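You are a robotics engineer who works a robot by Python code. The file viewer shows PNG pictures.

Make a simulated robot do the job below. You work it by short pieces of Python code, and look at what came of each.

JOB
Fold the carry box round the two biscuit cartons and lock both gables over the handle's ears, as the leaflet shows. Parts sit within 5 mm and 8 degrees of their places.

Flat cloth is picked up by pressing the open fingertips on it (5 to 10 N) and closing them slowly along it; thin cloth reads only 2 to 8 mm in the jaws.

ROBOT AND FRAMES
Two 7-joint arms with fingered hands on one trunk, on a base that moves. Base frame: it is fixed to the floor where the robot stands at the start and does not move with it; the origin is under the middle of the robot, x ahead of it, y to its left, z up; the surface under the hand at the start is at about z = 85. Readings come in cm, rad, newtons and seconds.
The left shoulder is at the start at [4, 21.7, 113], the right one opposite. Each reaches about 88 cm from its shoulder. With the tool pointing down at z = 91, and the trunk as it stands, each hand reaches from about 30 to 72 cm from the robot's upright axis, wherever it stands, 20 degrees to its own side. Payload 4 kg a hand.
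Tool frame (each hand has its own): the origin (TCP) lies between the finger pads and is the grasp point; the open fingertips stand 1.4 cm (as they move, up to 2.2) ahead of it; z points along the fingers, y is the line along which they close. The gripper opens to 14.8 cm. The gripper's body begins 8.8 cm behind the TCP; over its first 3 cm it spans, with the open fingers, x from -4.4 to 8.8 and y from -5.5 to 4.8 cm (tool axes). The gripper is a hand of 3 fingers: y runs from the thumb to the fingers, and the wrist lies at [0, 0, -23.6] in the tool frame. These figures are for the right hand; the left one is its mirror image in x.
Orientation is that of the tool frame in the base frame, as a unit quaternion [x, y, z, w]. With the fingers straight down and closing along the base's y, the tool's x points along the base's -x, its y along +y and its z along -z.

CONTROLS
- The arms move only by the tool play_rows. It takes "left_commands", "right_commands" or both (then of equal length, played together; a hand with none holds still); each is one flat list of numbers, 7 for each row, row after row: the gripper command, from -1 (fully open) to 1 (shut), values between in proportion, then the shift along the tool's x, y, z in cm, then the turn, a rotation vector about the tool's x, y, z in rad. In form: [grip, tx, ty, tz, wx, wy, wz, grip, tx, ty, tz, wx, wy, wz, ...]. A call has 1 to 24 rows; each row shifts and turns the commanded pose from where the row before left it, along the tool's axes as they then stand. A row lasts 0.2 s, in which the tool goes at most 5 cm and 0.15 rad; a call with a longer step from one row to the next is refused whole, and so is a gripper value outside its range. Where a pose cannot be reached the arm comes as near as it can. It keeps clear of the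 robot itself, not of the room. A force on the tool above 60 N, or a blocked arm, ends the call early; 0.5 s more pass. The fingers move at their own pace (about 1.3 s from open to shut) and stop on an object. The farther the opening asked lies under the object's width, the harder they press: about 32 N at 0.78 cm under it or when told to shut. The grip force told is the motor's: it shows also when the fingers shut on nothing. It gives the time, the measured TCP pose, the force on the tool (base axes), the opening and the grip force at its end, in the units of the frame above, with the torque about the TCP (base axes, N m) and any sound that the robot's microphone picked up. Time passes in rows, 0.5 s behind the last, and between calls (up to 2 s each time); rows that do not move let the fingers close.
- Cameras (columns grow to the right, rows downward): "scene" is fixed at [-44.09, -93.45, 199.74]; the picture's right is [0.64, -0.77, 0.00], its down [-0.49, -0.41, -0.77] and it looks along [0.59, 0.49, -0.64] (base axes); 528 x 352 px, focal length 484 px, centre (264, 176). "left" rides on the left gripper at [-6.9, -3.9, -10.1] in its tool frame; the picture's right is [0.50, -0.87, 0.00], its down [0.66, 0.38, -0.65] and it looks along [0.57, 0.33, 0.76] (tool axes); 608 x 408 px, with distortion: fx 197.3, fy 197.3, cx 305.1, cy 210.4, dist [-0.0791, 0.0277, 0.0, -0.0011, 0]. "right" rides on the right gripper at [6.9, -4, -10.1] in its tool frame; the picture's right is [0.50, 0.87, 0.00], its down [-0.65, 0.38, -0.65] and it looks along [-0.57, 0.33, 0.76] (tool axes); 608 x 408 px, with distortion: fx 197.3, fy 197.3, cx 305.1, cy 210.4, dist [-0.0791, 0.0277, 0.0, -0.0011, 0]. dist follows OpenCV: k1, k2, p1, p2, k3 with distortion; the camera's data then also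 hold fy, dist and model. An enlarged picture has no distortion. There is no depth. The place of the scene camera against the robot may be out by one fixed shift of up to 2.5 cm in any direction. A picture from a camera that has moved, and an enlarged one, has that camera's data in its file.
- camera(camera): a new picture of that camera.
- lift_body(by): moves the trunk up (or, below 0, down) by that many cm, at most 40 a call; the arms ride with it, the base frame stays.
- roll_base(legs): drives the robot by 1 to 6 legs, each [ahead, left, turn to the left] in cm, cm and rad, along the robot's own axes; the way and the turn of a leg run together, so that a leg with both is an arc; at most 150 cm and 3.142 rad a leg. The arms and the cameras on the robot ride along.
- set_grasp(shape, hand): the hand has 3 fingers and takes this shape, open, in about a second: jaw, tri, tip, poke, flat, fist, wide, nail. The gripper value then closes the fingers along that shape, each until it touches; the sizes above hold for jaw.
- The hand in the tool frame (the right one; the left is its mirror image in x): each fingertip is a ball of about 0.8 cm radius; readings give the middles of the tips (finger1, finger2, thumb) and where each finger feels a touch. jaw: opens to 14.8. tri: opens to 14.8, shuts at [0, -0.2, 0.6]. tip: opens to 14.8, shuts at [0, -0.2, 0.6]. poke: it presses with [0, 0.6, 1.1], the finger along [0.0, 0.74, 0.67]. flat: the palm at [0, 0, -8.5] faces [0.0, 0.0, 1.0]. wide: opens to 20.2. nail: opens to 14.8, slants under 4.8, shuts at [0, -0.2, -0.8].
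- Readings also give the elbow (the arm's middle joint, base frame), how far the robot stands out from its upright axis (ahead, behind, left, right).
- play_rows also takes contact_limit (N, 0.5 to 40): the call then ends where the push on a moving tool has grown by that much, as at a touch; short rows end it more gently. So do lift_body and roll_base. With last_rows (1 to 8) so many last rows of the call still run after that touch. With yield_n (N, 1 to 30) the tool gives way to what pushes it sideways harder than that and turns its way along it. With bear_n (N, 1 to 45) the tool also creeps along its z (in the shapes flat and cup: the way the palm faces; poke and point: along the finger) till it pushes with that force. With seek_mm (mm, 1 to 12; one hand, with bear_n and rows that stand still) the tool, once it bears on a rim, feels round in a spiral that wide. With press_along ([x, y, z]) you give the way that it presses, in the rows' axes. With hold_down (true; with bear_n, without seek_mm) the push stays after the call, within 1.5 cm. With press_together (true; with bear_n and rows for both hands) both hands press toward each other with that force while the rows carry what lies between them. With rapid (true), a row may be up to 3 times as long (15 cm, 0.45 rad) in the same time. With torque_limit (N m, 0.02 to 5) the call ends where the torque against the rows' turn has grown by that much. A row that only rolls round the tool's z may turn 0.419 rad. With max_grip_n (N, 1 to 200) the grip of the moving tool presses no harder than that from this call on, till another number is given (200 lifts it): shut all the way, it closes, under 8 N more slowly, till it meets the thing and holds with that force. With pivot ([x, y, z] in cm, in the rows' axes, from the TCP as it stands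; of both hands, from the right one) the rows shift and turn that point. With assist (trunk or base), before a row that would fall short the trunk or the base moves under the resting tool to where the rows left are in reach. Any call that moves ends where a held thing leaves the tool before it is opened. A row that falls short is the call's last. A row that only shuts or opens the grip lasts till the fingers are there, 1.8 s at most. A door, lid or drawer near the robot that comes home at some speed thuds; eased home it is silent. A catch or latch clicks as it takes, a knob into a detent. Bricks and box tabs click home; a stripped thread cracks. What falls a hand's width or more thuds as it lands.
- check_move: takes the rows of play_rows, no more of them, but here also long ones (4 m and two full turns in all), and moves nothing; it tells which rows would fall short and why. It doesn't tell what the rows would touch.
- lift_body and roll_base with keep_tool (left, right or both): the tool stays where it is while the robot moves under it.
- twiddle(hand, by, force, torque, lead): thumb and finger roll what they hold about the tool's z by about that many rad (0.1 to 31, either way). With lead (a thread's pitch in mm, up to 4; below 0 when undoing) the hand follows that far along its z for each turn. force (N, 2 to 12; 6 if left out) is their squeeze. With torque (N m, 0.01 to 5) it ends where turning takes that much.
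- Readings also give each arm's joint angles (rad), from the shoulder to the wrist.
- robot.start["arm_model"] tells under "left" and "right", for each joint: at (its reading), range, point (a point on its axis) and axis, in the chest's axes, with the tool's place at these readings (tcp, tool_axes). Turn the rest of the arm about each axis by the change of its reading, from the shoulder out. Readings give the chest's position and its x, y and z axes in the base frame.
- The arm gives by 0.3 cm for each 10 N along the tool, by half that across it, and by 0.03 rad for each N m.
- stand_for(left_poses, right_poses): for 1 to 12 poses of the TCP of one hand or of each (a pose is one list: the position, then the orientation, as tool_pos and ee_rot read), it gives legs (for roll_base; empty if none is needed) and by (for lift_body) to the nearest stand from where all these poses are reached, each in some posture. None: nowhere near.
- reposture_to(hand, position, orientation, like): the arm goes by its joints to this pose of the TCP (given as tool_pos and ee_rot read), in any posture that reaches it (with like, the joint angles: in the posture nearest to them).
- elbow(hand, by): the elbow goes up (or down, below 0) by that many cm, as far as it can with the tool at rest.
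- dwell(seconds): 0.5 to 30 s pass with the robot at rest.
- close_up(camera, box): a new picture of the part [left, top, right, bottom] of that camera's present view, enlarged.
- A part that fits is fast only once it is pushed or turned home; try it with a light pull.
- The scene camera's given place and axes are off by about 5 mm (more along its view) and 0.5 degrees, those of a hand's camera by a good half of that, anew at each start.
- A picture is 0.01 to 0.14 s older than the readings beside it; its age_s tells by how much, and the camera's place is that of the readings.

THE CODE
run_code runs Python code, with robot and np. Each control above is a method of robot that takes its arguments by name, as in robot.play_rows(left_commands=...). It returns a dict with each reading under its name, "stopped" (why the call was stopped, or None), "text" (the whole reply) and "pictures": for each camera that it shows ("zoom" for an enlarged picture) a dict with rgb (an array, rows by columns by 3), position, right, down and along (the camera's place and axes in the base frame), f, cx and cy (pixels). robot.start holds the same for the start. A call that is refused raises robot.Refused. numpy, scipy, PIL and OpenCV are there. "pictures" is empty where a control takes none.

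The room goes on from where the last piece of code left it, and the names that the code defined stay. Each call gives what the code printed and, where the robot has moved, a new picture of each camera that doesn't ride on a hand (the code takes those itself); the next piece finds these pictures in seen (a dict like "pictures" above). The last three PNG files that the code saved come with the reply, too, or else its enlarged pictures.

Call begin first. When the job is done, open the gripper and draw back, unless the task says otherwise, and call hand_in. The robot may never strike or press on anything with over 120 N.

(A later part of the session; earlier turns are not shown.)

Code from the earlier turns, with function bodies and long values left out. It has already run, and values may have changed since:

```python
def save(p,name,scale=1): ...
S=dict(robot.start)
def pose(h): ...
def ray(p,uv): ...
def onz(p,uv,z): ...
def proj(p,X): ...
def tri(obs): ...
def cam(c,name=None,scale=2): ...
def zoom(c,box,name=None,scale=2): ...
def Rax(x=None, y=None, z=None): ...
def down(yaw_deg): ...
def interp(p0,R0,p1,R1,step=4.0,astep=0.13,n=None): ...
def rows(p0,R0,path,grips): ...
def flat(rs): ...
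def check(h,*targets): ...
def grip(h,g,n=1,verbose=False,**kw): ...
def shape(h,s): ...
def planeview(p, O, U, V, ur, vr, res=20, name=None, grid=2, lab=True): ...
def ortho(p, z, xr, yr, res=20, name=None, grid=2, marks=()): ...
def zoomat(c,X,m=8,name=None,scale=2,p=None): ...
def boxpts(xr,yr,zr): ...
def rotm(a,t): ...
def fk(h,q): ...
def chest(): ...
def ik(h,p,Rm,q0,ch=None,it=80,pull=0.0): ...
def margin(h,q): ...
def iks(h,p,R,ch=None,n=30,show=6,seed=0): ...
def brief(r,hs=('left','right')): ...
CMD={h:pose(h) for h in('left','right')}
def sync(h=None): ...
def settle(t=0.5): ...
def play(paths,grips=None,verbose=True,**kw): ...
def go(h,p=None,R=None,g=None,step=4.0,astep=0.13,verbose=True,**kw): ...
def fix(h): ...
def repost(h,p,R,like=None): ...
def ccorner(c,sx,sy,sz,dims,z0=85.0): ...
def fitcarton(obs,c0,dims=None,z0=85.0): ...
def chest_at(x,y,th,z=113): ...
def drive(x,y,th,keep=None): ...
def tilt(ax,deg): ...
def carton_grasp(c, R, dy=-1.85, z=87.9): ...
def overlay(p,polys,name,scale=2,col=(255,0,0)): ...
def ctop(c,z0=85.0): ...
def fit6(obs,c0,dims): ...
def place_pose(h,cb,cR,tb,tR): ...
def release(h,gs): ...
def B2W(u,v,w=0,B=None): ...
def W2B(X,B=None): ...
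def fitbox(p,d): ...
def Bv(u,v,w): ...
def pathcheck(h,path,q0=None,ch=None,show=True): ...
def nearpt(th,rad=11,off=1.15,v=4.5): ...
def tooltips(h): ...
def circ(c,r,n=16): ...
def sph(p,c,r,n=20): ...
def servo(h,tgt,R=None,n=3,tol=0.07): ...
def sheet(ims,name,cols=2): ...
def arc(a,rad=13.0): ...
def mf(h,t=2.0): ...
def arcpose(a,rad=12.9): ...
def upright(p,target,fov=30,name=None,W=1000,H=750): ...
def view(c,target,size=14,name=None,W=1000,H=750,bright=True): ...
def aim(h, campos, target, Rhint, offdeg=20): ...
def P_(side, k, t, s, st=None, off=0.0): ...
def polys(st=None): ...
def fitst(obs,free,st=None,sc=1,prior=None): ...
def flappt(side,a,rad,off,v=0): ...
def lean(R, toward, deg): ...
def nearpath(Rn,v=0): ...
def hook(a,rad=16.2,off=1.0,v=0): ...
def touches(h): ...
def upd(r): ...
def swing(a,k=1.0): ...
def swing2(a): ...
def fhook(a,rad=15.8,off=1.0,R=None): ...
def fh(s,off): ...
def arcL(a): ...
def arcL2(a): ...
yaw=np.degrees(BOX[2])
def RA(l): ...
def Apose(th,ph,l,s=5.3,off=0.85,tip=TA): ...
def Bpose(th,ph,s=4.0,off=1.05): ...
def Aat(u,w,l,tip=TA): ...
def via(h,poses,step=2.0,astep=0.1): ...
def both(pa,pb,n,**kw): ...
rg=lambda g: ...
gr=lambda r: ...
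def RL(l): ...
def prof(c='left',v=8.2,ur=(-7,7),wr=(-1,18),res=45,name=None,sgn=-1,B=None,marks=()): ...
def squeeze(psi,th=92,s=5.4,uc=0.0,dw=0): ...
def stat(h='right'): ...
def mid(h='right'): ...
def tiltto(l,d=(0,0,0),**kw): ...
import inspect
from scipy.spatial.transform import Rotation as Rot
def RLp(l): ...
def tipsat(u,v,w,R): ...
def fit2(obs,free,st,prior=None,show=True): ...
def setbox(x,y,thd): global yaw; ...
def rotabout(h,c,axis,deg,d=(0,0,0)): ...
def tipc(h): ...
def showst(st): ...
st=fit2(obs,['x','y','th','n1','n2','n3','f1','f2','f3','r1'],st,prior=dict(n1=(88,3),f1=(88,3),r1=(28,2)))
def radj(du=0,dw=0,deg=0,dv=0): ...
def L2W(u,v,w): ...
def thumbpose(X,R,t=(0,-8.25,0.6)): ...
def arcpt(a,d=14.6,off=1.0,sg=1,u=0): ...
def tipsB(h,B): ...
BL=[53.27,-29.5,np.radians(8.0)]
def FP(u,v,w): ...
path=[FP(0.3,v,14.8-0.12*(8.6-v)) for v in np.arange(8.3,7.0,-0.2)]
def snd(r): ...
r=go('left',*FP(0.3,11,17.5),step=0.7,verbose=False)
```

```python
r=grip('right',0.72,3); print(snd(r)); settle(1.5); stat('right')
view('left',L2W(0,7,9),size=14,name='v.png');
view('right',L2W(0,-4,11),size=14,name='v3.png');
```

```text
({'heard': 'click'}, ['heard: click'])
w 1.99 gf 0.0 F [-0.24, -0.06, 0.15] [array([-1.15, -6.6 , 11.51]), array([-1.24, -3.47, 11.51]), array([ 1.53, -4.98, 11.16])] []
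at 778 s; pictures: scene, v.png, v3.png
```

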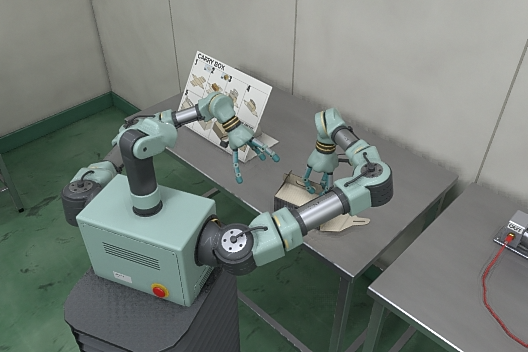

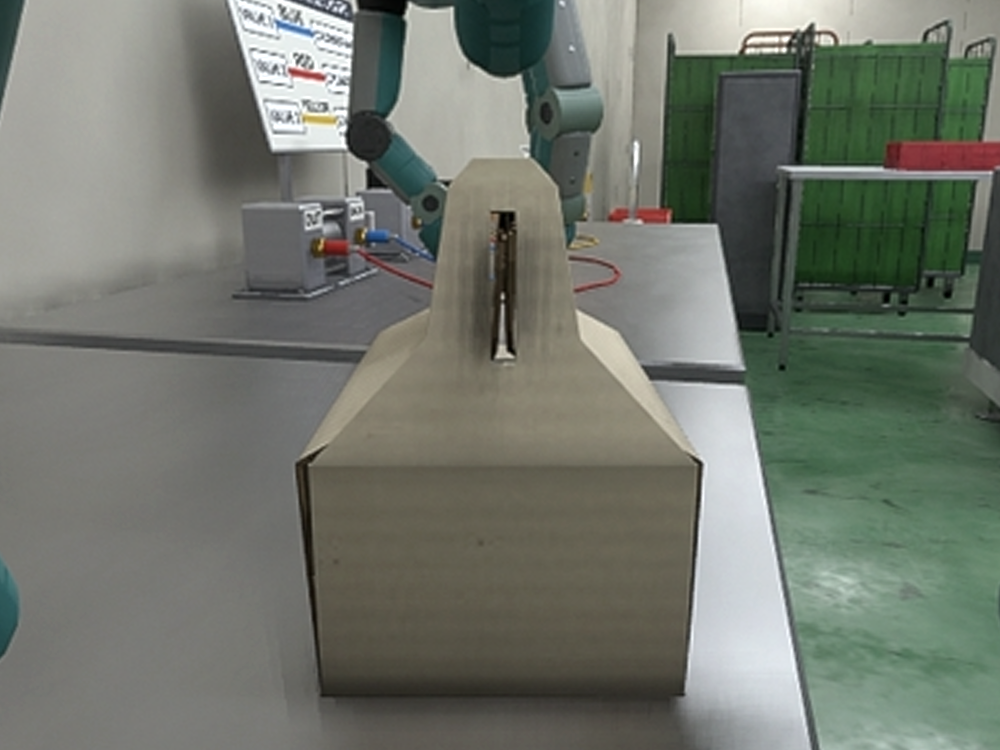

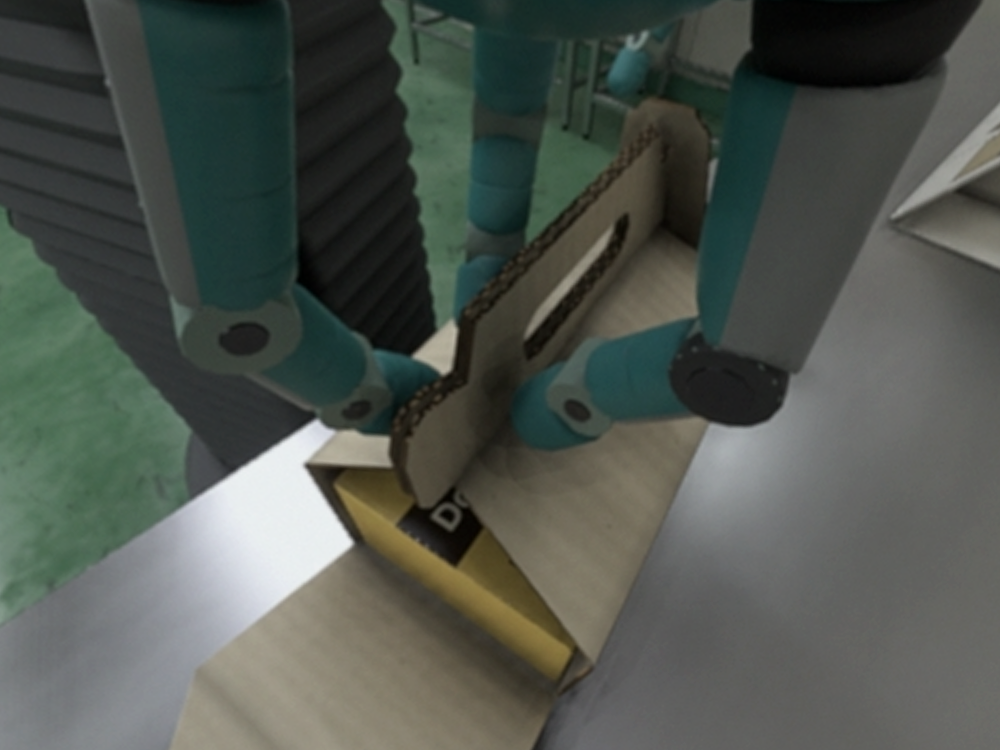

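```python
grip('right',0.45,2); 
p,R=CMD['right']
r=go('right',p+Bv(0.4,-0.3,8),step=0.8,contact_limit=2.5,verbose=False); print(r['stopped'],snd(r)); settle(0.5); stat('right')
ps_=seen['scene']
for uv in [(495,240),(528,255),(480,290),(368,290),(470,186),(352,275),(457,177)]:
    print(uv,onz(ps_,uv,85.0))
zoom('scene',[400,160,528,352],'z.png',scale=2)
pl=view('left',L2W(0,-40,5),size=60,name='v.png')
```

```text
None ({}, [])
w 4.07 gf 0.0 F [0.09, 0.21, -0.15] [array([-1.52, -7.75, 19.58]), array([-1.48, -2.87, 19.64]), array([ 2.65, -5.33, 19.1 ])] []
(495, 240) [ 84.3  -82.27  85.  ]
(528, 255) [ 84.59 -92.37  85.  ]
(480, 290) [ 62.02 -85.97  85.  ]
(368, 290) [ 41.26 -61.16  85.  ]
(470, 186) [104.86 -65.85  85.  ]
(352, 275) [ 42.94 -54.72  85.  ]
(457, 177) [106.72 -60.19  85.  ]
at 783 s; pictures: scene, z.png, v.png
```

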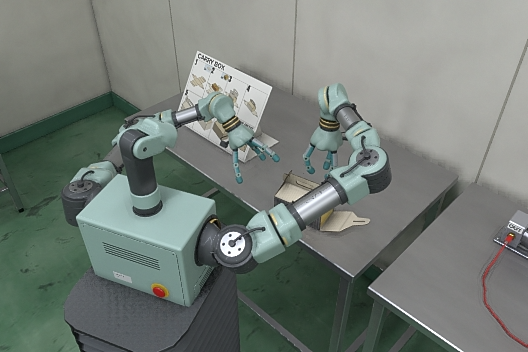

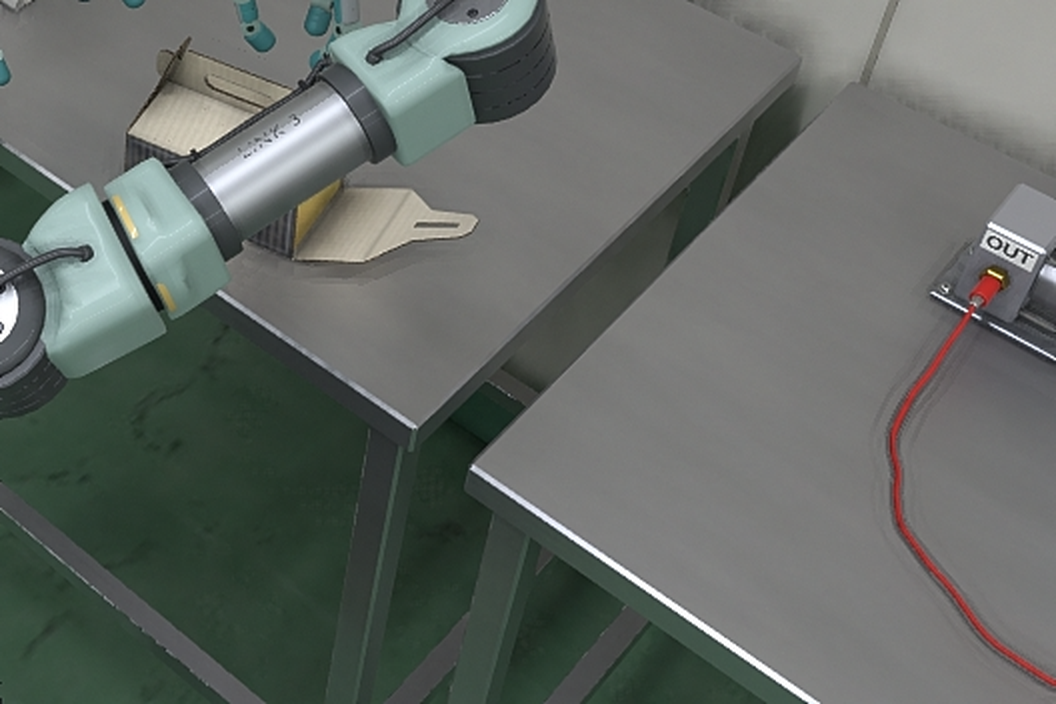

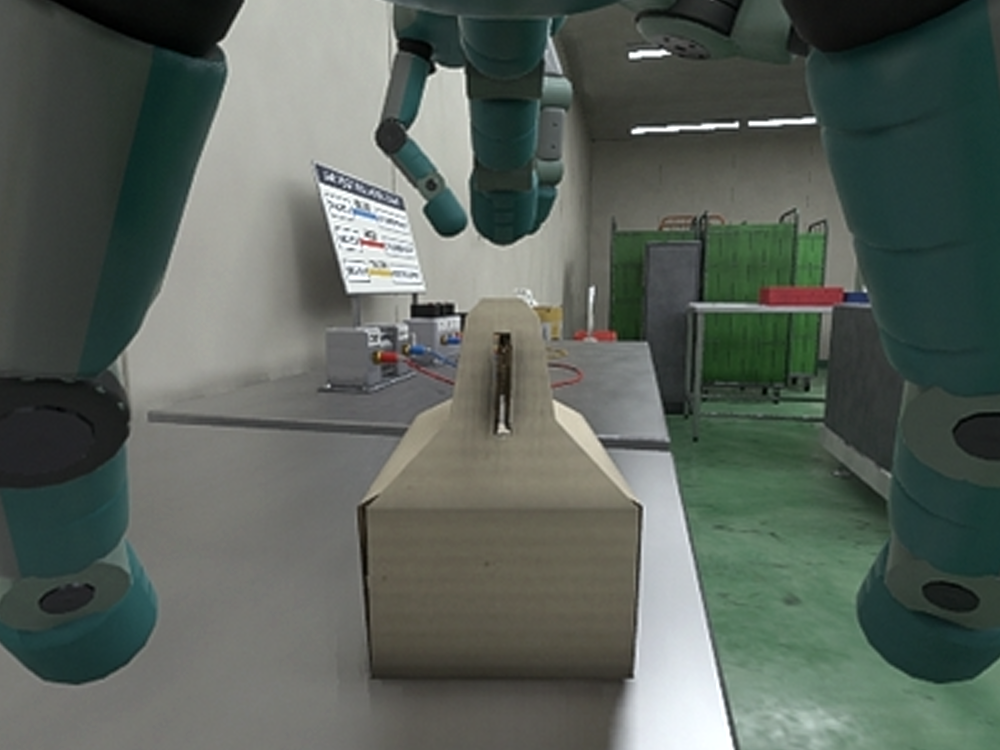

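```python
def RR(l): return lean(down(60+yaw),Bv(0,1,0),l)
TT=[(7.11,4.08,0.6),(-7.11,4.08,0.6),(0,-8.25,0.6)]
print([ (Rot.from_euler('z',-yaw,degrees=True)*RR(40)).apply(t).round(1) for t in TT])
FR=[t for t in TT[:2] if (Rot.from_euler('z',-yaw,degrees=True)*RR(40)).apply(t)[1]>3][0]; print(FR)
R=RR(55)
obsp=(B2W(0,-21,15),RR(35))
ps=[obsp,thumbpose(B2W(0,-27,9),R),thumbpose(B2W(0,-26.5,3.9),R),thumbpose(B2W(*arcpt(25,off=1.3,sg=-1)),R)]+[thumbpose(B2W(*arcpt(a,sg=-1)),R) for a in (40,60,83)]+[thumbpose(B2W(0,-24,15),RR(40),FR),thumbpose(B2W(0,-21.5,10.4),RR(40),FR),thumbpose(B2W(0,-6.5,14.6),RR(40),FR)]
print(check('right',*ps)['text'])
print(check('left',(L2W(-0.3,2,21),RLp(10)),(L2W(-0.3,0.3,14.1),RLp(10)))['text'])
p0,R0=CMD['right']; path=[]
for p1,R1 in ps:
    path+=interp(p0,R0,p1,R1,step=3.0); p0,R0=p1,R1
print(len(path)); 
try: o=pathcheck('right',path)
except Exception as e: print(e)
```

```text
[array([-7.1, -2.8, -3.1]), array([0. , 6.7, 4.8]), array([ 7.1, -2.8, -3.1])]
(-7.11, 4.08, 0.6)
every row is in reach
right fingertips at the last pose, as now bent (base frame): [[53.1, -43.1, 93.7], [55.1, -39.5, 96.5], [57.9, -42.4, 93.7]]
every row is in reach
right fingertips at the last pose, as now bent (base frame): [[53.1, -43.1, 93.7], [55.1, -39.5, 96.5], [57.9, -42.4, 93.7]]
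left hand would fall short: row 1, 2 (row 1: joint 2 at its end (1 is at the shoulder); short by 1.0 cm and 0.035 rad; no clear posture reaches the last pose from here; it does with the base 10.0 cm ahead and 0.0 to the left; it does with the tool turned by [0.035, -0.262, 0.052] rad about the base axes; with assist the robot looks for a place from which the rows are in reach)
left fingertips at the last pose, as now bent (base frame): [[47.9, -22.9, 97.5], [50.0, -36.8, 99.9], [61.1, -28.1, 98.7]]
left hand would fall short: row 1, 2 (row 1: joint 2 at its end (1 is at the shoulder); short by 1.0 cm and 0.035 rad; no clear posture reaches the last pose from here; it does with the base 10.0 cm ahead and 0.0 to the left; it does with the tool turned by [0.035, -0.262, 0.052] rad about the base axes; with assist the robot looks for a place from which the rows are in reach)
left fingertips at the last pose, as now bent (base frame): [[47.9, -22.9, 97.5], [50.0, -36.8, 99.9], [61.1, -28.1, 98.7]]
36
0 True [ 2.05  0.87 -1.87  1.51 -1.84  2.09  0.16] m 0.70 elb [ 38.87 -58.35 124.05]
1 True [ 2.    0.96 -1.81  1.5  -1.82  2.07  0.17] m 0.75 elb [ 37.86 -60.94 122.21]
2 True [ 1.96  1.04 -1.76  1.48 -1.8   2.05  0.18] m 0.81 elb [ 36.68 -63.23 120.41]
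3 True [ 1.9   1.12 -1.69  1.45 -1.77  2.03  0.18] m 0.83 elb [ 35.39 -65.21 118.72]
4 True [ 1.83  1.19 -1.63  1.42 -1.73  2.01  0.17] m 0.86 elb [ 34.05 -66.89 117.18]
5 True [ 1.76  1.25 -1.57  1.37 -1.69  1.98  0.16] m 0.88 elb [ 32.72 -68.29 115.84]
6 True [ 1.68  1.3  -1.5   1.32 -1.63  1.96  0.15] m 0.91 elb [ 31.47 -69.44 114.69]
7 True [ 1.55  1.38 -1.41  1.33 -1.52  1.94  0.07] m 0.92 elb [ 29.04 -71.26 113.38]
8 True [ 1.4   1.45 -1.32  1.32 -1.39  1.93 -0.03] m 0.93 elb [ 26.72 -72.7  112.58]
9 True [ 1.22  1.52 -1.25  1.3  -1.25  1.93 -0.15] m 0.93 elb [ 24.69 -73.77 112.33]
10 True [ 1.1   1.51 -1.21  1.3  -1.21  1.87 -0.18] m 1.00 elb [ 24.79 -73.7  111.77]
11 True [ 1.    1.5  -1.17  1.29 -1.17  1.81 -0.2 ] m 1.06 elb [ 25.02 -73.55 111.11]
12 True [ 0.96  1.5  -1.12  1.38 -1.14  1.73 -0.11] m 1.06 elb [ 24.75 -73.7  111.24]
13 True [ 0.94  1.51 -1.07  1.46 -1.12  1.66 -0.02] m 1.05 elb [ 24.63 -73.76 111.31]
14 True [ 0.94  1.51 -1.02  1.5  -1.14  1.67  0.04] m 1.01 elb [ 24.5  -73.83 111.61]
15 True [ 0.96  1.51 -0.99  1.54 -1.15  1.67  0.11] m 0.97 elb [ 24.48 -73.85 111.85]
16 True [ 0.99  1.51 -0.95  1.6  -1.16  1.65  0.21] m 0.91 elb [ 24.69 -73.76 111.94]
17 True [ 1.02  1.5  -0.93  1.65 -1.18  1.63  0.3 ] m 0.86 elb [ 25.08 -73.56 111.94]
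18 True [ 1.06  1.47 -0.92  1.72 -1.18  1.58  0.42] m 0.79 elb [ 25.84 -73.16 111.7 ]
19 True [ 1.11  1.44 -0.92  1.79 -1.2   1.53  0.54] m 0.73 elb [ 26.85 -72.59 111.44]
20 True [ 1.13  1.44 -0.96  1.7  -1.25  1.62  0.44] m 0.81 elb [ 26.84 -72.6  111.55]
21 True [ 1.17  1.43 -1.01  1.61 -1.3   1.7   0.34] m 0.90 elb [ 27.02 -72.5  111.64]
22 True [ 1.22  1.43 -1.07  1.51 -1.36  1.79  0.24] m 1.00 elb [ 27.38 -72.29 111.74]
23 True [ 1.29  1.41 -1.16  1.41 -1.42  1.87  0.13] m 1.00 elb [ 27.93 -71.96 111.89]
24 True [ 1.37  1.39 -1.26  1.29 -1.48  1.94  0.02] m 0.92 elb [ 28.67 -71.5  112.14]
25 True [ 1.46  1.36 -1.37  1.17 -1.53  2.01 -0.11] m 0.85 elb [ 29.63 -70.85 112.49]
26 True [ 1.53  1.32 -1.48  1.02 -1.58  2.07 -0.24] m 0.79 elb [ 30.87 -69.95 112.91]
27 True [ 1.59  1.26 -1.59  0.84 -1.63  2.14 -0.4 ] m 0.72 elb [ 32.51 -68.61 113.31]
28 True [ 1.49  1.28 -1.53  0.92 -1.57  2.04 -0.32] m 0.83 elb [ 32.07 -68.97 112.19]
29 True [ 1.4   1.28 -1.47  0.97 -1.52  1.94 -0.26] m 0.92 elb [ 31.79 -69.14 111.1 ]
30 True [ 1.38  1.3  -1.42  1.1  -1.5   1.88 -0.13] m 0.99 elb [ 31.25 -69.58 111.11]
31 True [ 1.36  1.31 -1.38  1.2  -1.49  1.82 -0.01] m 1.04 elb [ 31.01 -69.77 111.13]
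32 True [ 1.36  1.31 -1.35  1.29 -1.49  1.77  0.09] m 1.09 elb [ 31.01 -69.77 111.13]
33 True [ 1.36  1.3  -1.33  1.37 -1.48  1.72  0.2 ] m 1.14 elb [ 31.21 -69.62 111.14]
34 True [ 1.36  1.29 -1.31  1.44 -1.48  1.68  0.3 ] m 1.07 elb [ 31.59 -69.31 111.16]
35 True [ 1.37  1.27 -1.3   1.51 -1.48  1.64  0.39] m 1.01 elb [ 32.13 -68.87 111.19]
at 783 s; pictures: scene
```

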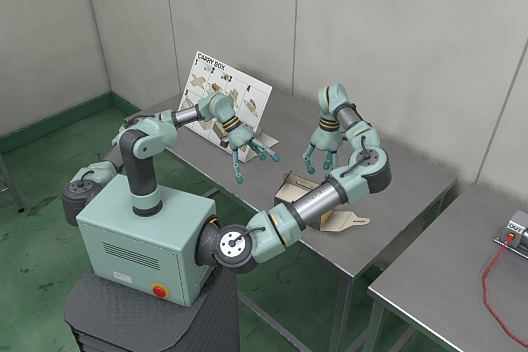

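```python
go('right',B2W(0,-12,21),RR(15),g=-1,step=2.5,verbose=False)
go('right',*obsp,step=2.5,verbose=False); settle(0.5); stat('right')
pr=view('right',B2W(0,-10,7),size=26,name='v.png')
for l in (20,25,30,35):
    R=RLp(l); z=R.apply([0,0,1]); p=L2W(-0.3,-1.2,13.5)-0.6*z
    print(l,check('left',(p+np.array([0,0,6])+Bv(0,2,0),R),(p,R))['text'][:160])
```

```text
w 14.71 gf 0.0 F [-0.1, 0.07, -0.09] [array([ -7.22, -24.19,  12.35]), array([ -0.14, -14.12,  19.42]), array([  6.97, -24.11,  12.38])] []
every row is in reach
left fingertips at the last pose, as now bent (base frame): [[48.2, -24.6, 96.3], [50.1, -37.8, 101.2], [61.3, -29.4, 98.7]]
20 every row is in reach
left fingertips at the last pose, as now bent (base frame): [[48.2, -24.6, 96.3], [50.1, -37.8, 101.2], [61.3, -29.4, 98.7]]
every row is in reach
left fingertips at the last pose, as now bent (base frame): [[48.2, -24.9, 95.7], [50.1, -37.6, 101.8], [61.3, -29.4, 98.7]]
25 every row is in reach
left fingertips at the last pose, as now bent (base frame): [[48.2, -24.9, 95.7], [50.1, -37.6, 101.8], [61.3, -29.4, 98.7]]
every row is in reach
left fingertips at the last pose, as now bent (base frame): [[48.2, -25.2, 95.2], [50.0, -37.3, 102.3], [61.3, -29.4, 98.7]]
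30 every row is in reach
left fingertips at the last pose, as now bent (base frame): [[48.2, -25.2, 95.2], [50.0, -37.3, 102.3], [61.3, -29.4, 98.7]]
every row is in reach
left fingertips at the last pose, as now bent (base frame): [[48.3, -25.5, 94.7], [50.0, -37.0, 102.8], [61.3, -29.4, 98.7]]
35 every row is in reach
left fingertips at the last pose, as now bent (base frame): [[48.3, -25.5, 94.7], [50.0, -37.0, 102.8], [61.3, -29.4, 98.7]]
at 787 s; pictures: scene, v.png
```

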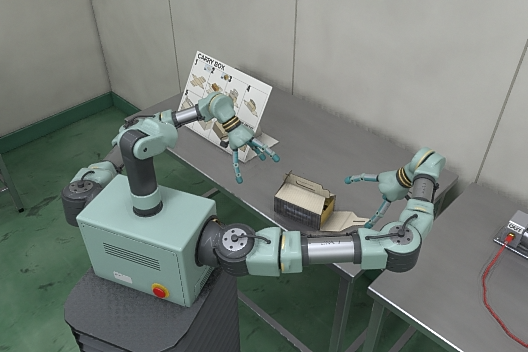

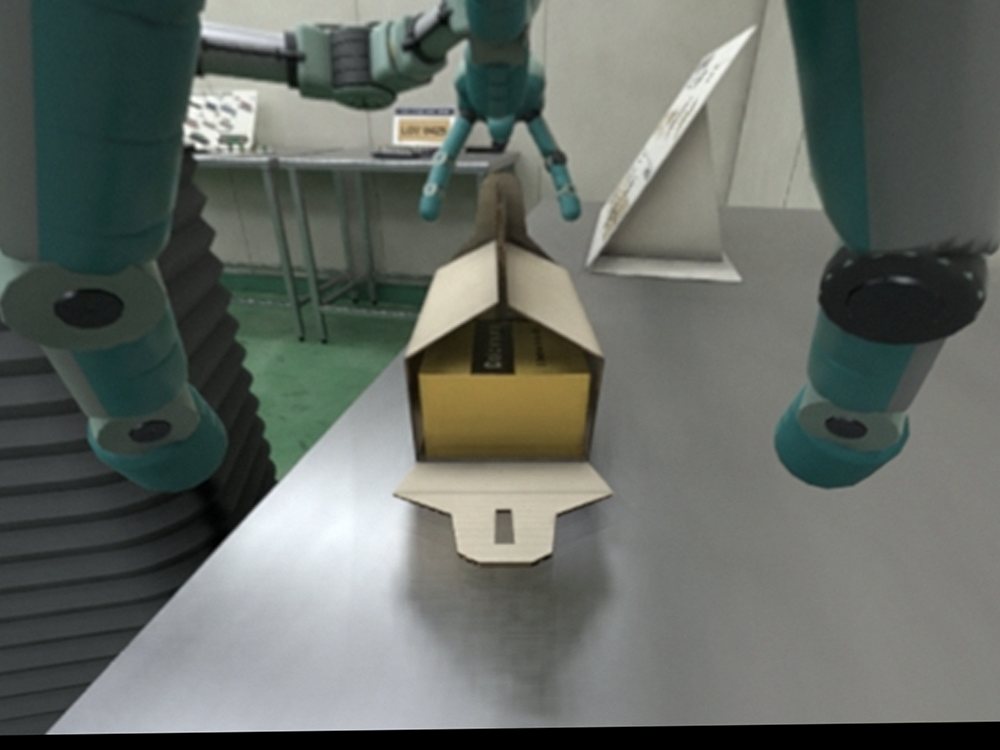

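```python
obs=[(pr,('r',1,5.22,0),(590,461)),(pr,('r',1,-5.22,0),(417,462)),(pr,('f',2,-8.45,0),(603,358)),(pr,('n',2,-8.45,0),(405,357)),(pr,('r',2,5.22,0),(612,493)),(pr,('r',2,-5.22,0),(394,494)),
(pr,('r',2,0,2.72),(504,510)),(pr,('r',2,0,6.9),(505,544)),(pr,('r',2,0,8.4),(505,564)),(pr,('f',3,-7.2,0),(507,307)),(pr,('n',3,-7.2,0),(498,303)),(pr,('f',2,8.45,0),(568,268)),(pr,('n',2,8.45,0),(436,268))]
st.update(n1=88,f1=87,n2=62,f2=63,n3=-58,f3=-58,l1=90,l2=22)
st=fit2(obs,['x','y','th','n1','n2','f1','f2','r1','r2'],st); showst(st)
setbox(st['x'],st['y'],np.degrees(st['th']))
R=RLp(22); z=R.apply([0,0,1]); pg=L2W(-0.3,-0.6,13.5)-0.6*z
go('left',L2W(-0.3,8,22),RLp(30),g=0.5,step=2,verbose=False)
go('left',pg-4.5*z,R,step=1.5,verbose=False); settle(0.5); print(tipsB('left',BL)); stat('left')
prof('right',v=-7.5,ur=(-6.5,6.5),wr=(-1,19),res=48,sgn=1,name='p.png');
pl=view('left',L2W(0,0,13),size=14,name='v.png')
```

```text
{'x': 53.51, 'y': -28.33, 'th': np.float64(7.69), 'n1': 87.34, 'n2': 64.82, 'f1': 86.72, 'f2': 67.98, 'r1': 24.32, 'r2': 1.67} rms 1.59 [-3. -0.  2. -1.  1. -0. -1.  1. -0.  0.  1. -1. -0. -0. -0.  2.  0. -1. -0. -0.  1. -0. -0.  5.  1.  4.]
n wall top [-5.55  6.94] crease [-0.24  9.74] top [ 0.09 14.26]
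f wall top [5.62 6.94] crease [0.2 9.5] top [-0.33 14.  ]
[array([-1.54,  3.51, 16.7 ]), array([-1.58, -0.82, 18.35]), array([ 2.36,  1.29, 17.58])]
w 3.81 gf 0.1 F [-0.02, -0.05, -0.02] [array([-1.95,  2.37, 16.7 ]), array([-1.97, -1.96, 18.35]), array([ 1.96,  0.17, 17.58])] []
at 792 s; pictures: scene, p.png, v.png
```

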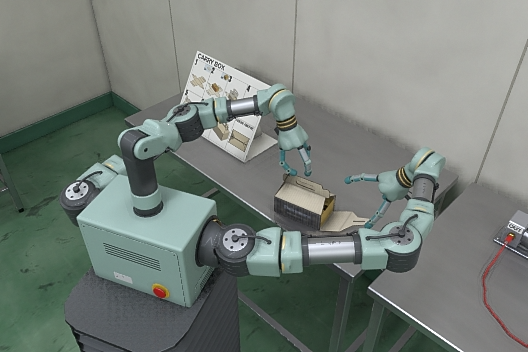

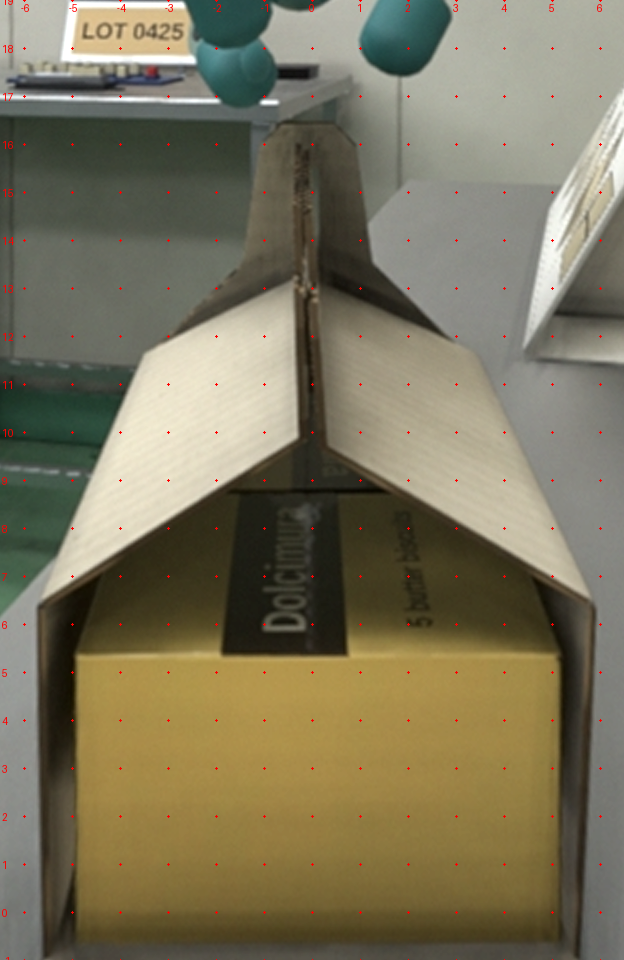

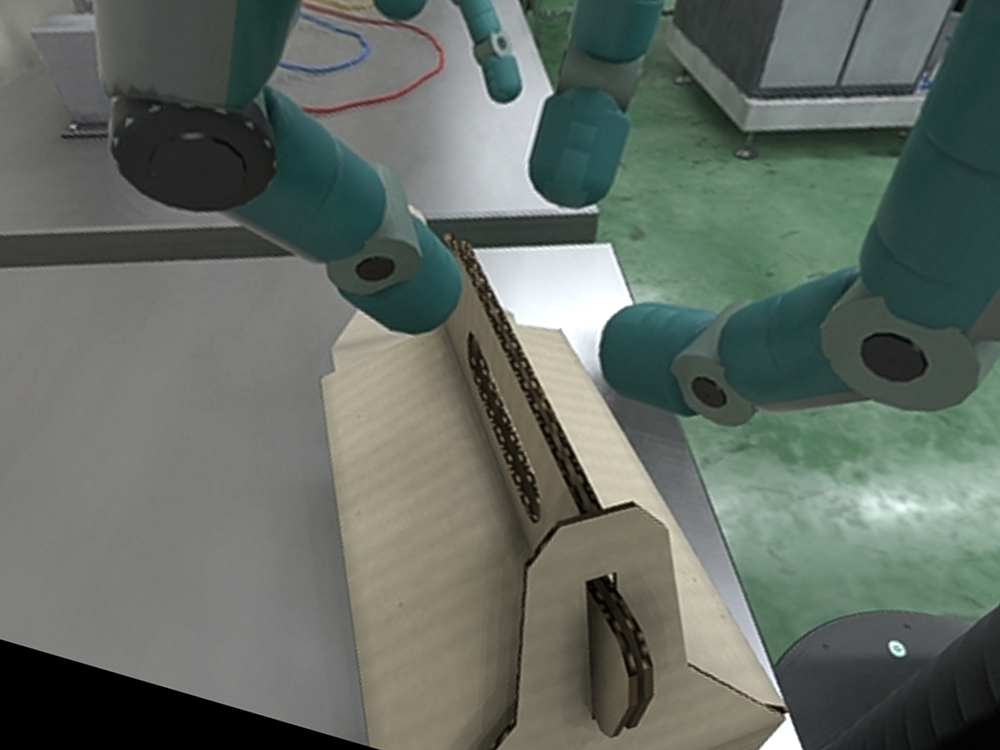

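```python
setbox(53.42,-29.0,7.85)
pz=view('left',B2W(0,6.8,12),size=6,name='v.png')
pz2=view('right',B2W(0,5.5,12),size=7,name='v2.png')
zs=zoomat('scene',B2W(0,0,8),m=16,name='z.png',scale=2)
```

```text
at 792 s; pictures: v.png, v2.png, z.png
```

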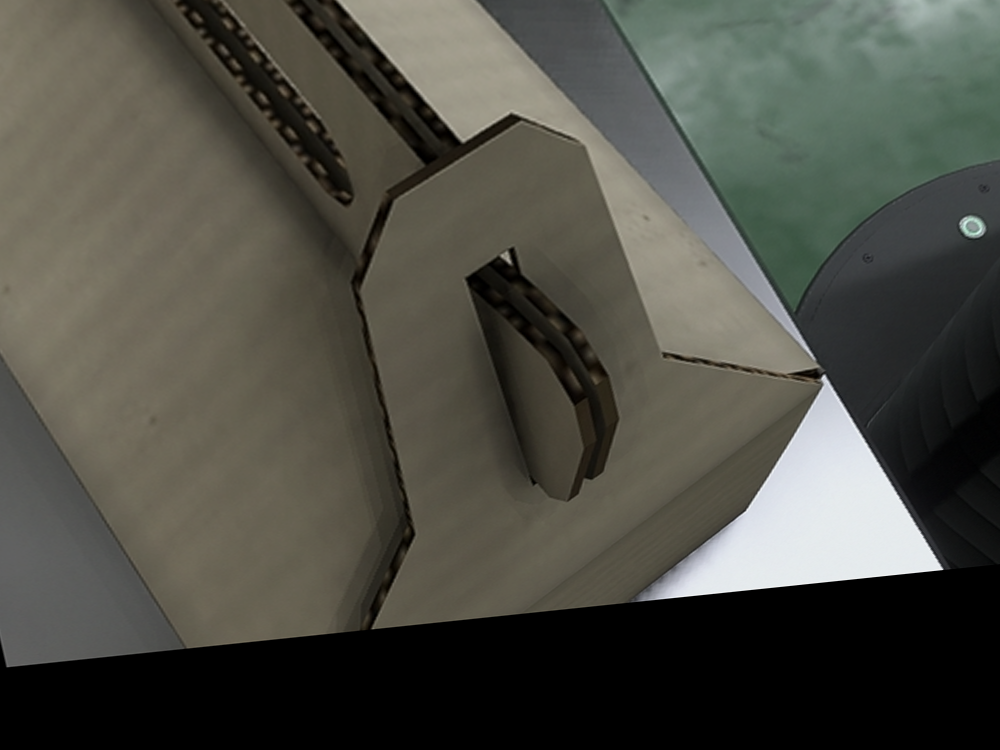

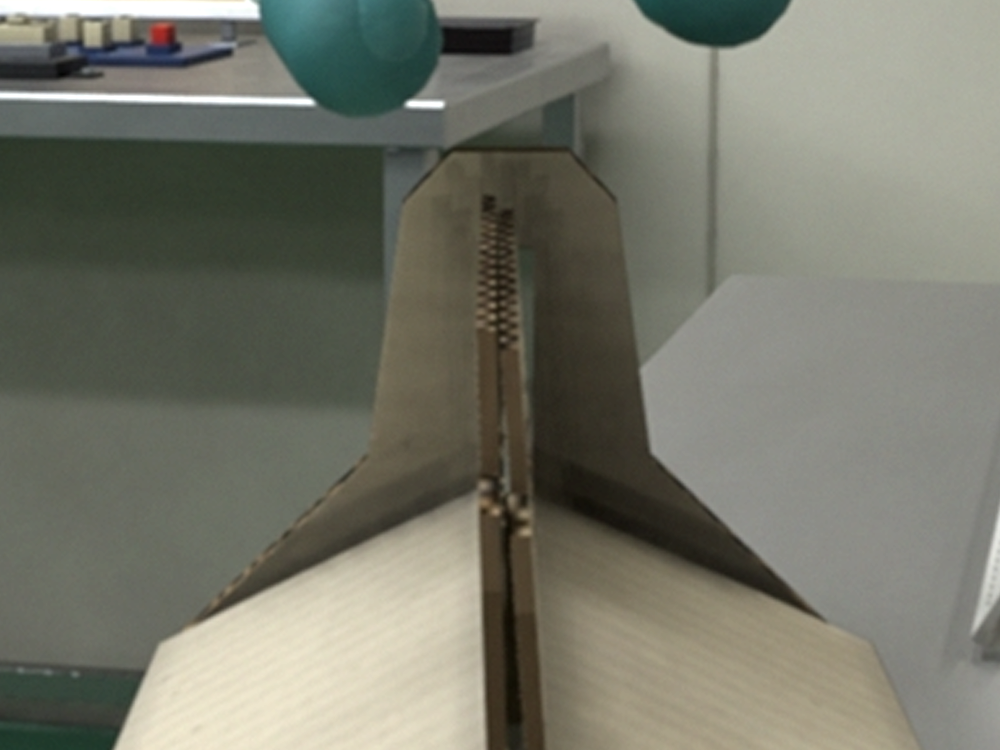

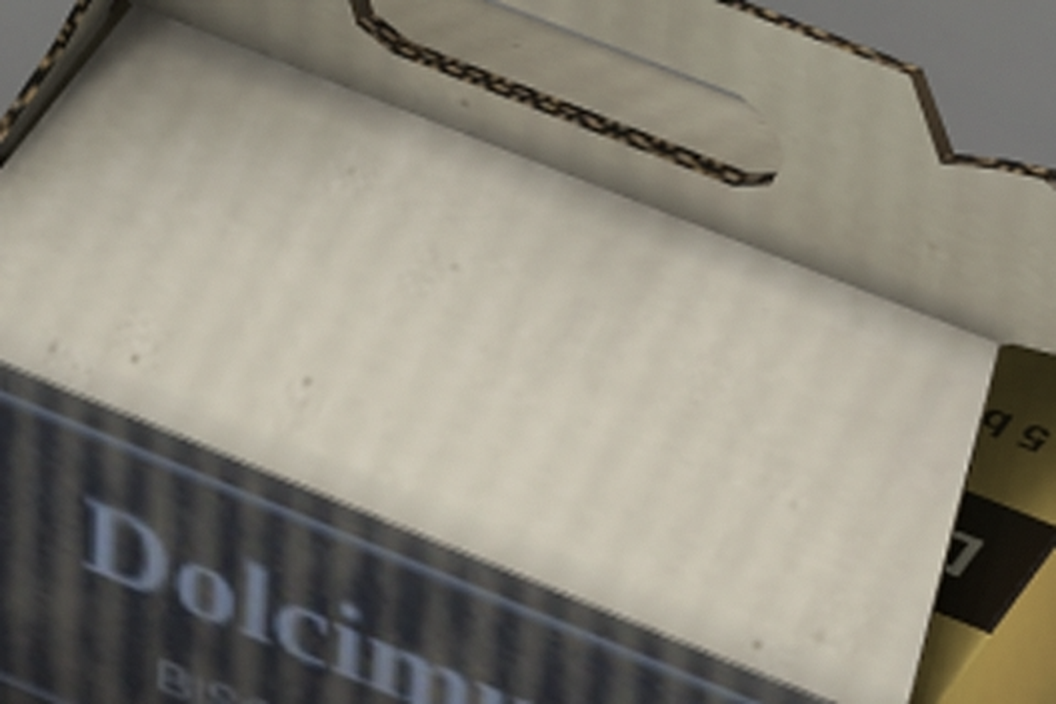

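```python
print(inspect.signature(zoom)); 
c=np.array(proj(seen['scene'],B2W(0,0,7))).ravel(); print(c)
zs=zoom('scene',[int(c[0]-48),int(c[1]-36),int(c[0]+48),int(c[1]+36)],'z.png',scale=2)
print(zs['rgb'].shape)
obs=[(pz,('l',2,0.81,8.4),(393,199)),(pz,('l',2,-0.81,8.4),(515,121)),(pz,('l',2,2.12,3.4),(410,540)),(pz,('l',2,-2.12,3.4),(662,357)),(pz,('l',2,-5.22,0),(822,383)),(pz,('l',1,-5.22,0),(746,511)),(pz,('l',2,0.32,6.9),(466,277)),(pz,('l',2,-0.32,6.9),(513,247)),(pz,('l',2,0.32,2.72),(533,486))]
s3=dict(st); s3.update(x=53.27,y=-29.3)
s3=fit2(obs,['x','y','l1','l2'],s3)
s3=fit2(obs,['x','y','l2'],dict(s3,l1=90))
overlay(pz,polys(s3),'o.png',scale=1)
```

```text
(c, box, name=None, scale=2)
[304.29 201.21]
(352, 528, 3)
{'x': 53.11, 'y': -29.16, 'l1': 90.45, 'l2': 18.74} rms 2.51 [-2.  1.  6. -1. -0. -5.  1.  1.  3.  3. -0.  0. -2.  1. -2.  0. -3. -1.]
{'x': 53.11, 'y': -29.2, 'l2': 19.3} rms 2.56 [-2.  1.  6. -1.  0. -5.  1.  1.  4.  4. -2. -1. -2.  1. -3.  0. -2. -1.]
at 792 s; pictures: z.png, o.png
```

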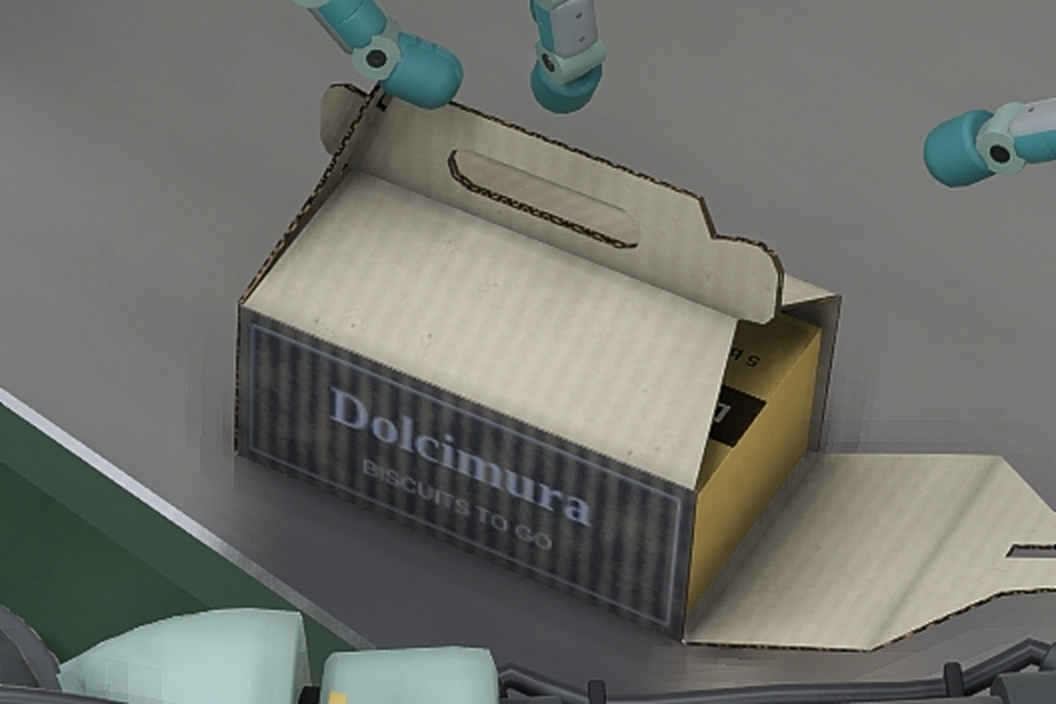

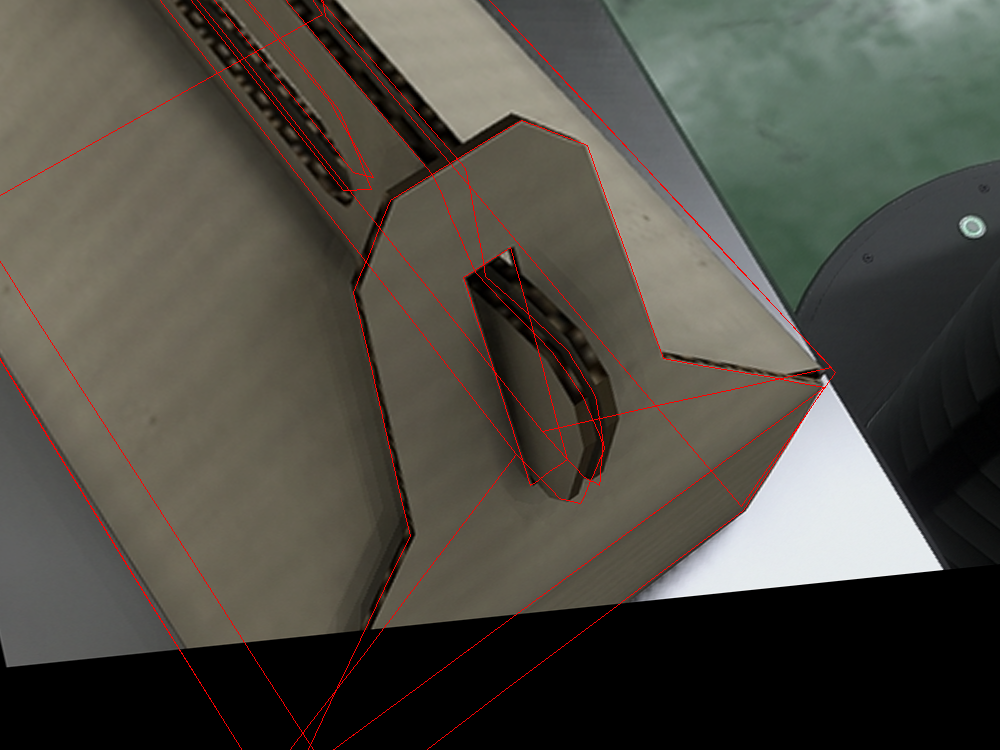

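```python
R=RLp(22); z=R.apply([0,0,1]); pg=L2W(-0.52,-0.3,13.6)-0.6*z
go('left',pg-4.0*z,R,step=0.3,verbose=False)
r=go('left',pg,R,step=0.45,contact_limit=2,verbose=False); print(r['stopped'],snd(r))
servo('left',pg,R); grip('left',0.68,2); settle(0.5); print(tipsB('left',BL)); stat('left')
view('right',B2W(0,0,13),size=9,name='v2.png')
pl=view('left',L2W(0,0,13),size=10,name='v.png')
zoom('scene',[256,160,352,232],'z.png',scale=2);
```

```text
None ({}, [])
servo left err [ 0.13 -0.04  0.08] 2
[array([-1.64,  1.35, 12.79]), array([-1.64, -1.77, 14.11]), array([ 1.39, -0.24, 13.54])]
w 2.36 gf 0.0 F [0.14, -0.17, -0.28] [array([-1.86,  0.87, 12.79]), array([-1.86, -2.25, 14.11]), array([ 1.17, -0.72, 13.54])] []
at 802 s; pictures: scene, v2.png, v.png, z.png
```

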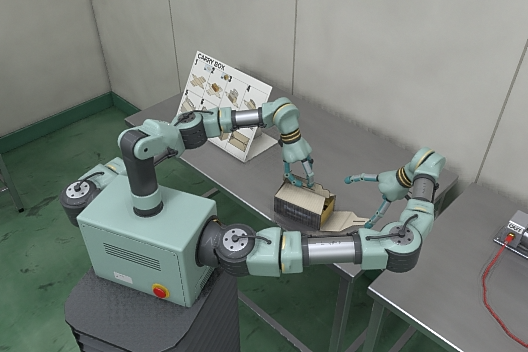

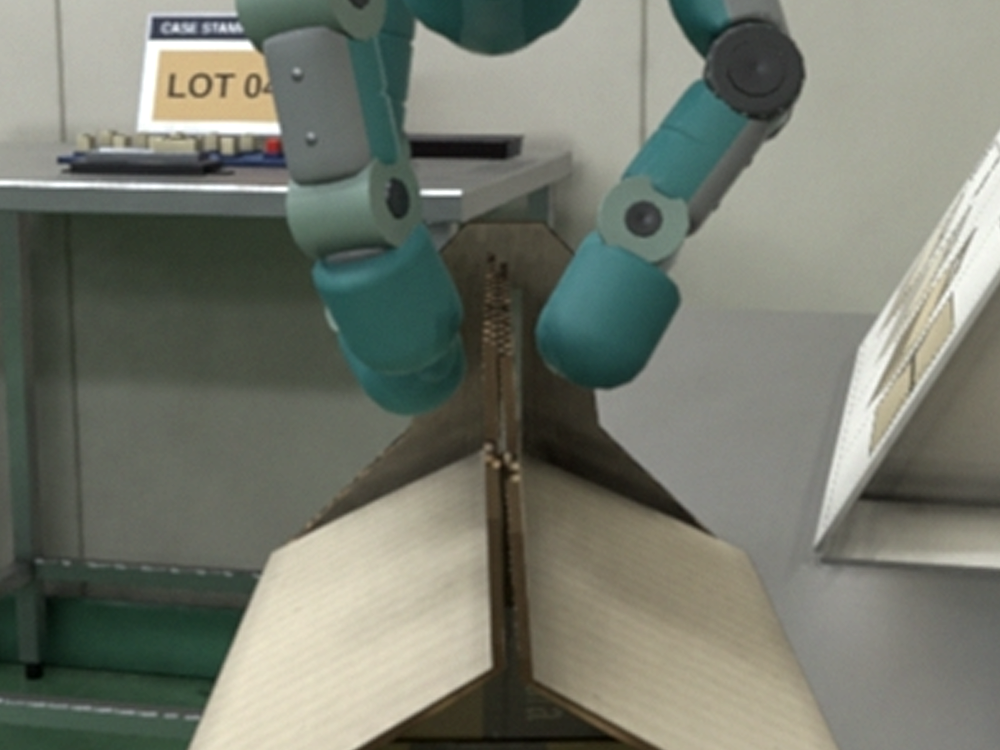

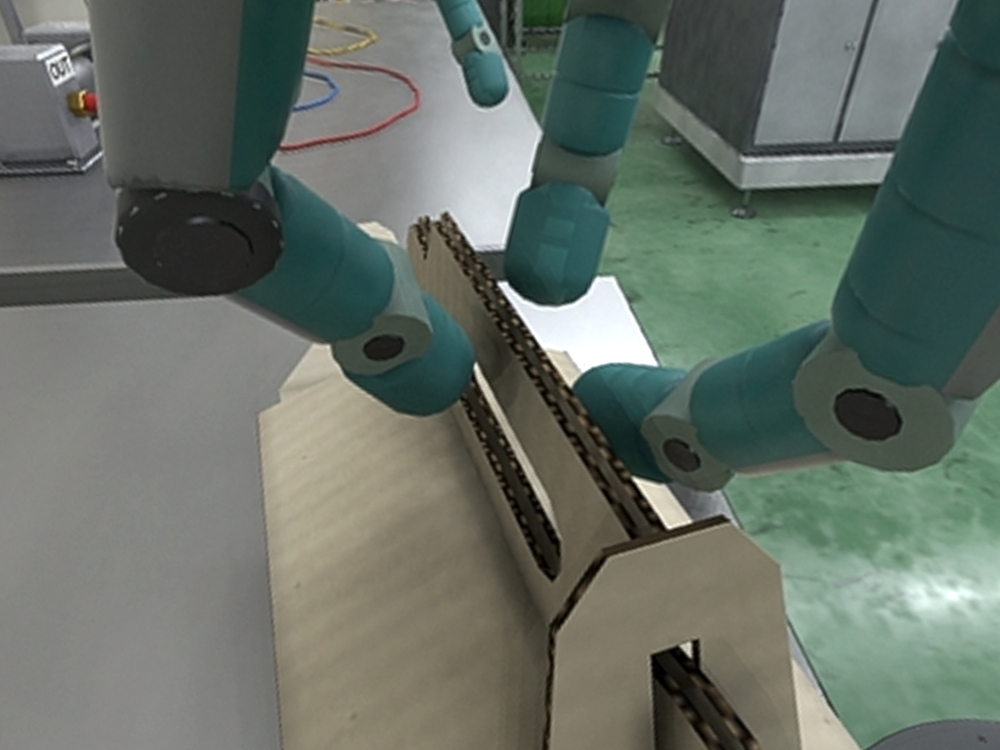

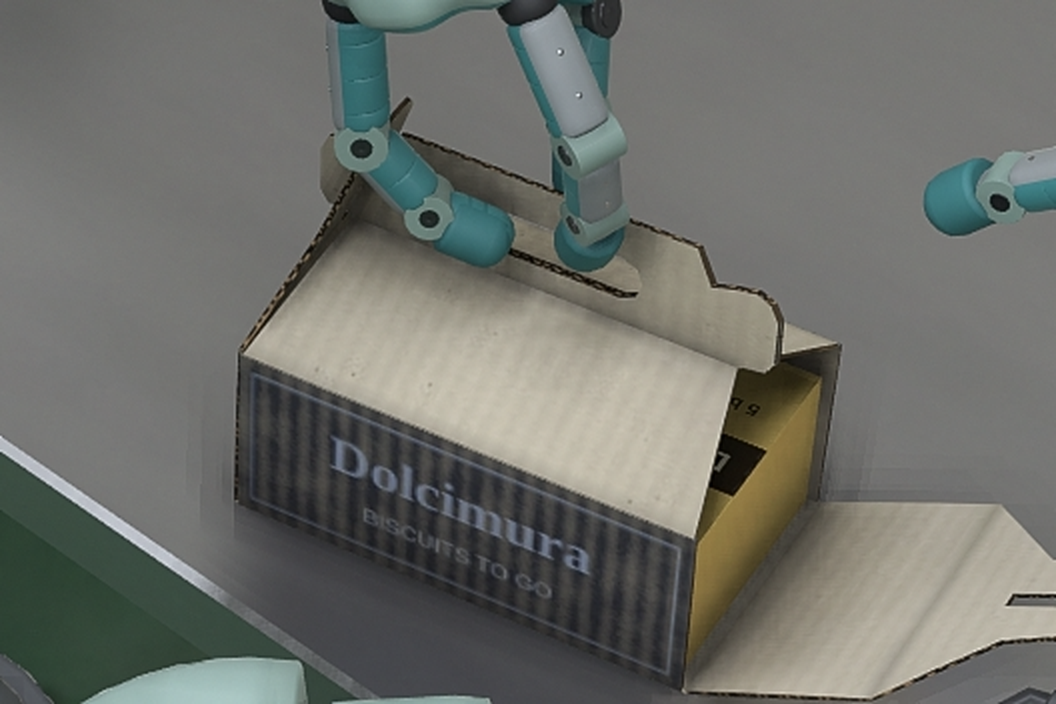

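```python
r=grip('left',1.0,3,max_grip_n=12); print(snd(r)); r=settle(1.0); stat('left')
prof('right',v=-7.8,ur=(-6.5,6.5),wr=(-1.5,16),res=56,sgn=1,name='p.png');
pl=view('left',L2W(0,3,13),size=12,name='v.png')
```

```text
({'heard': 'click'}, ['heard: click'])
w 0.39 gf 11.7 F [0.2, -0.08, 0.03] [array([-1.17, -0.27, 13.42]), array([-1.31, -1.27, 13.92]), array([ 0.35, -0.75, 13.53])] [None, None, array([-0.21, -0.79, 13.51])]
at 805 s; pictures: scene, p.png, v.png
```

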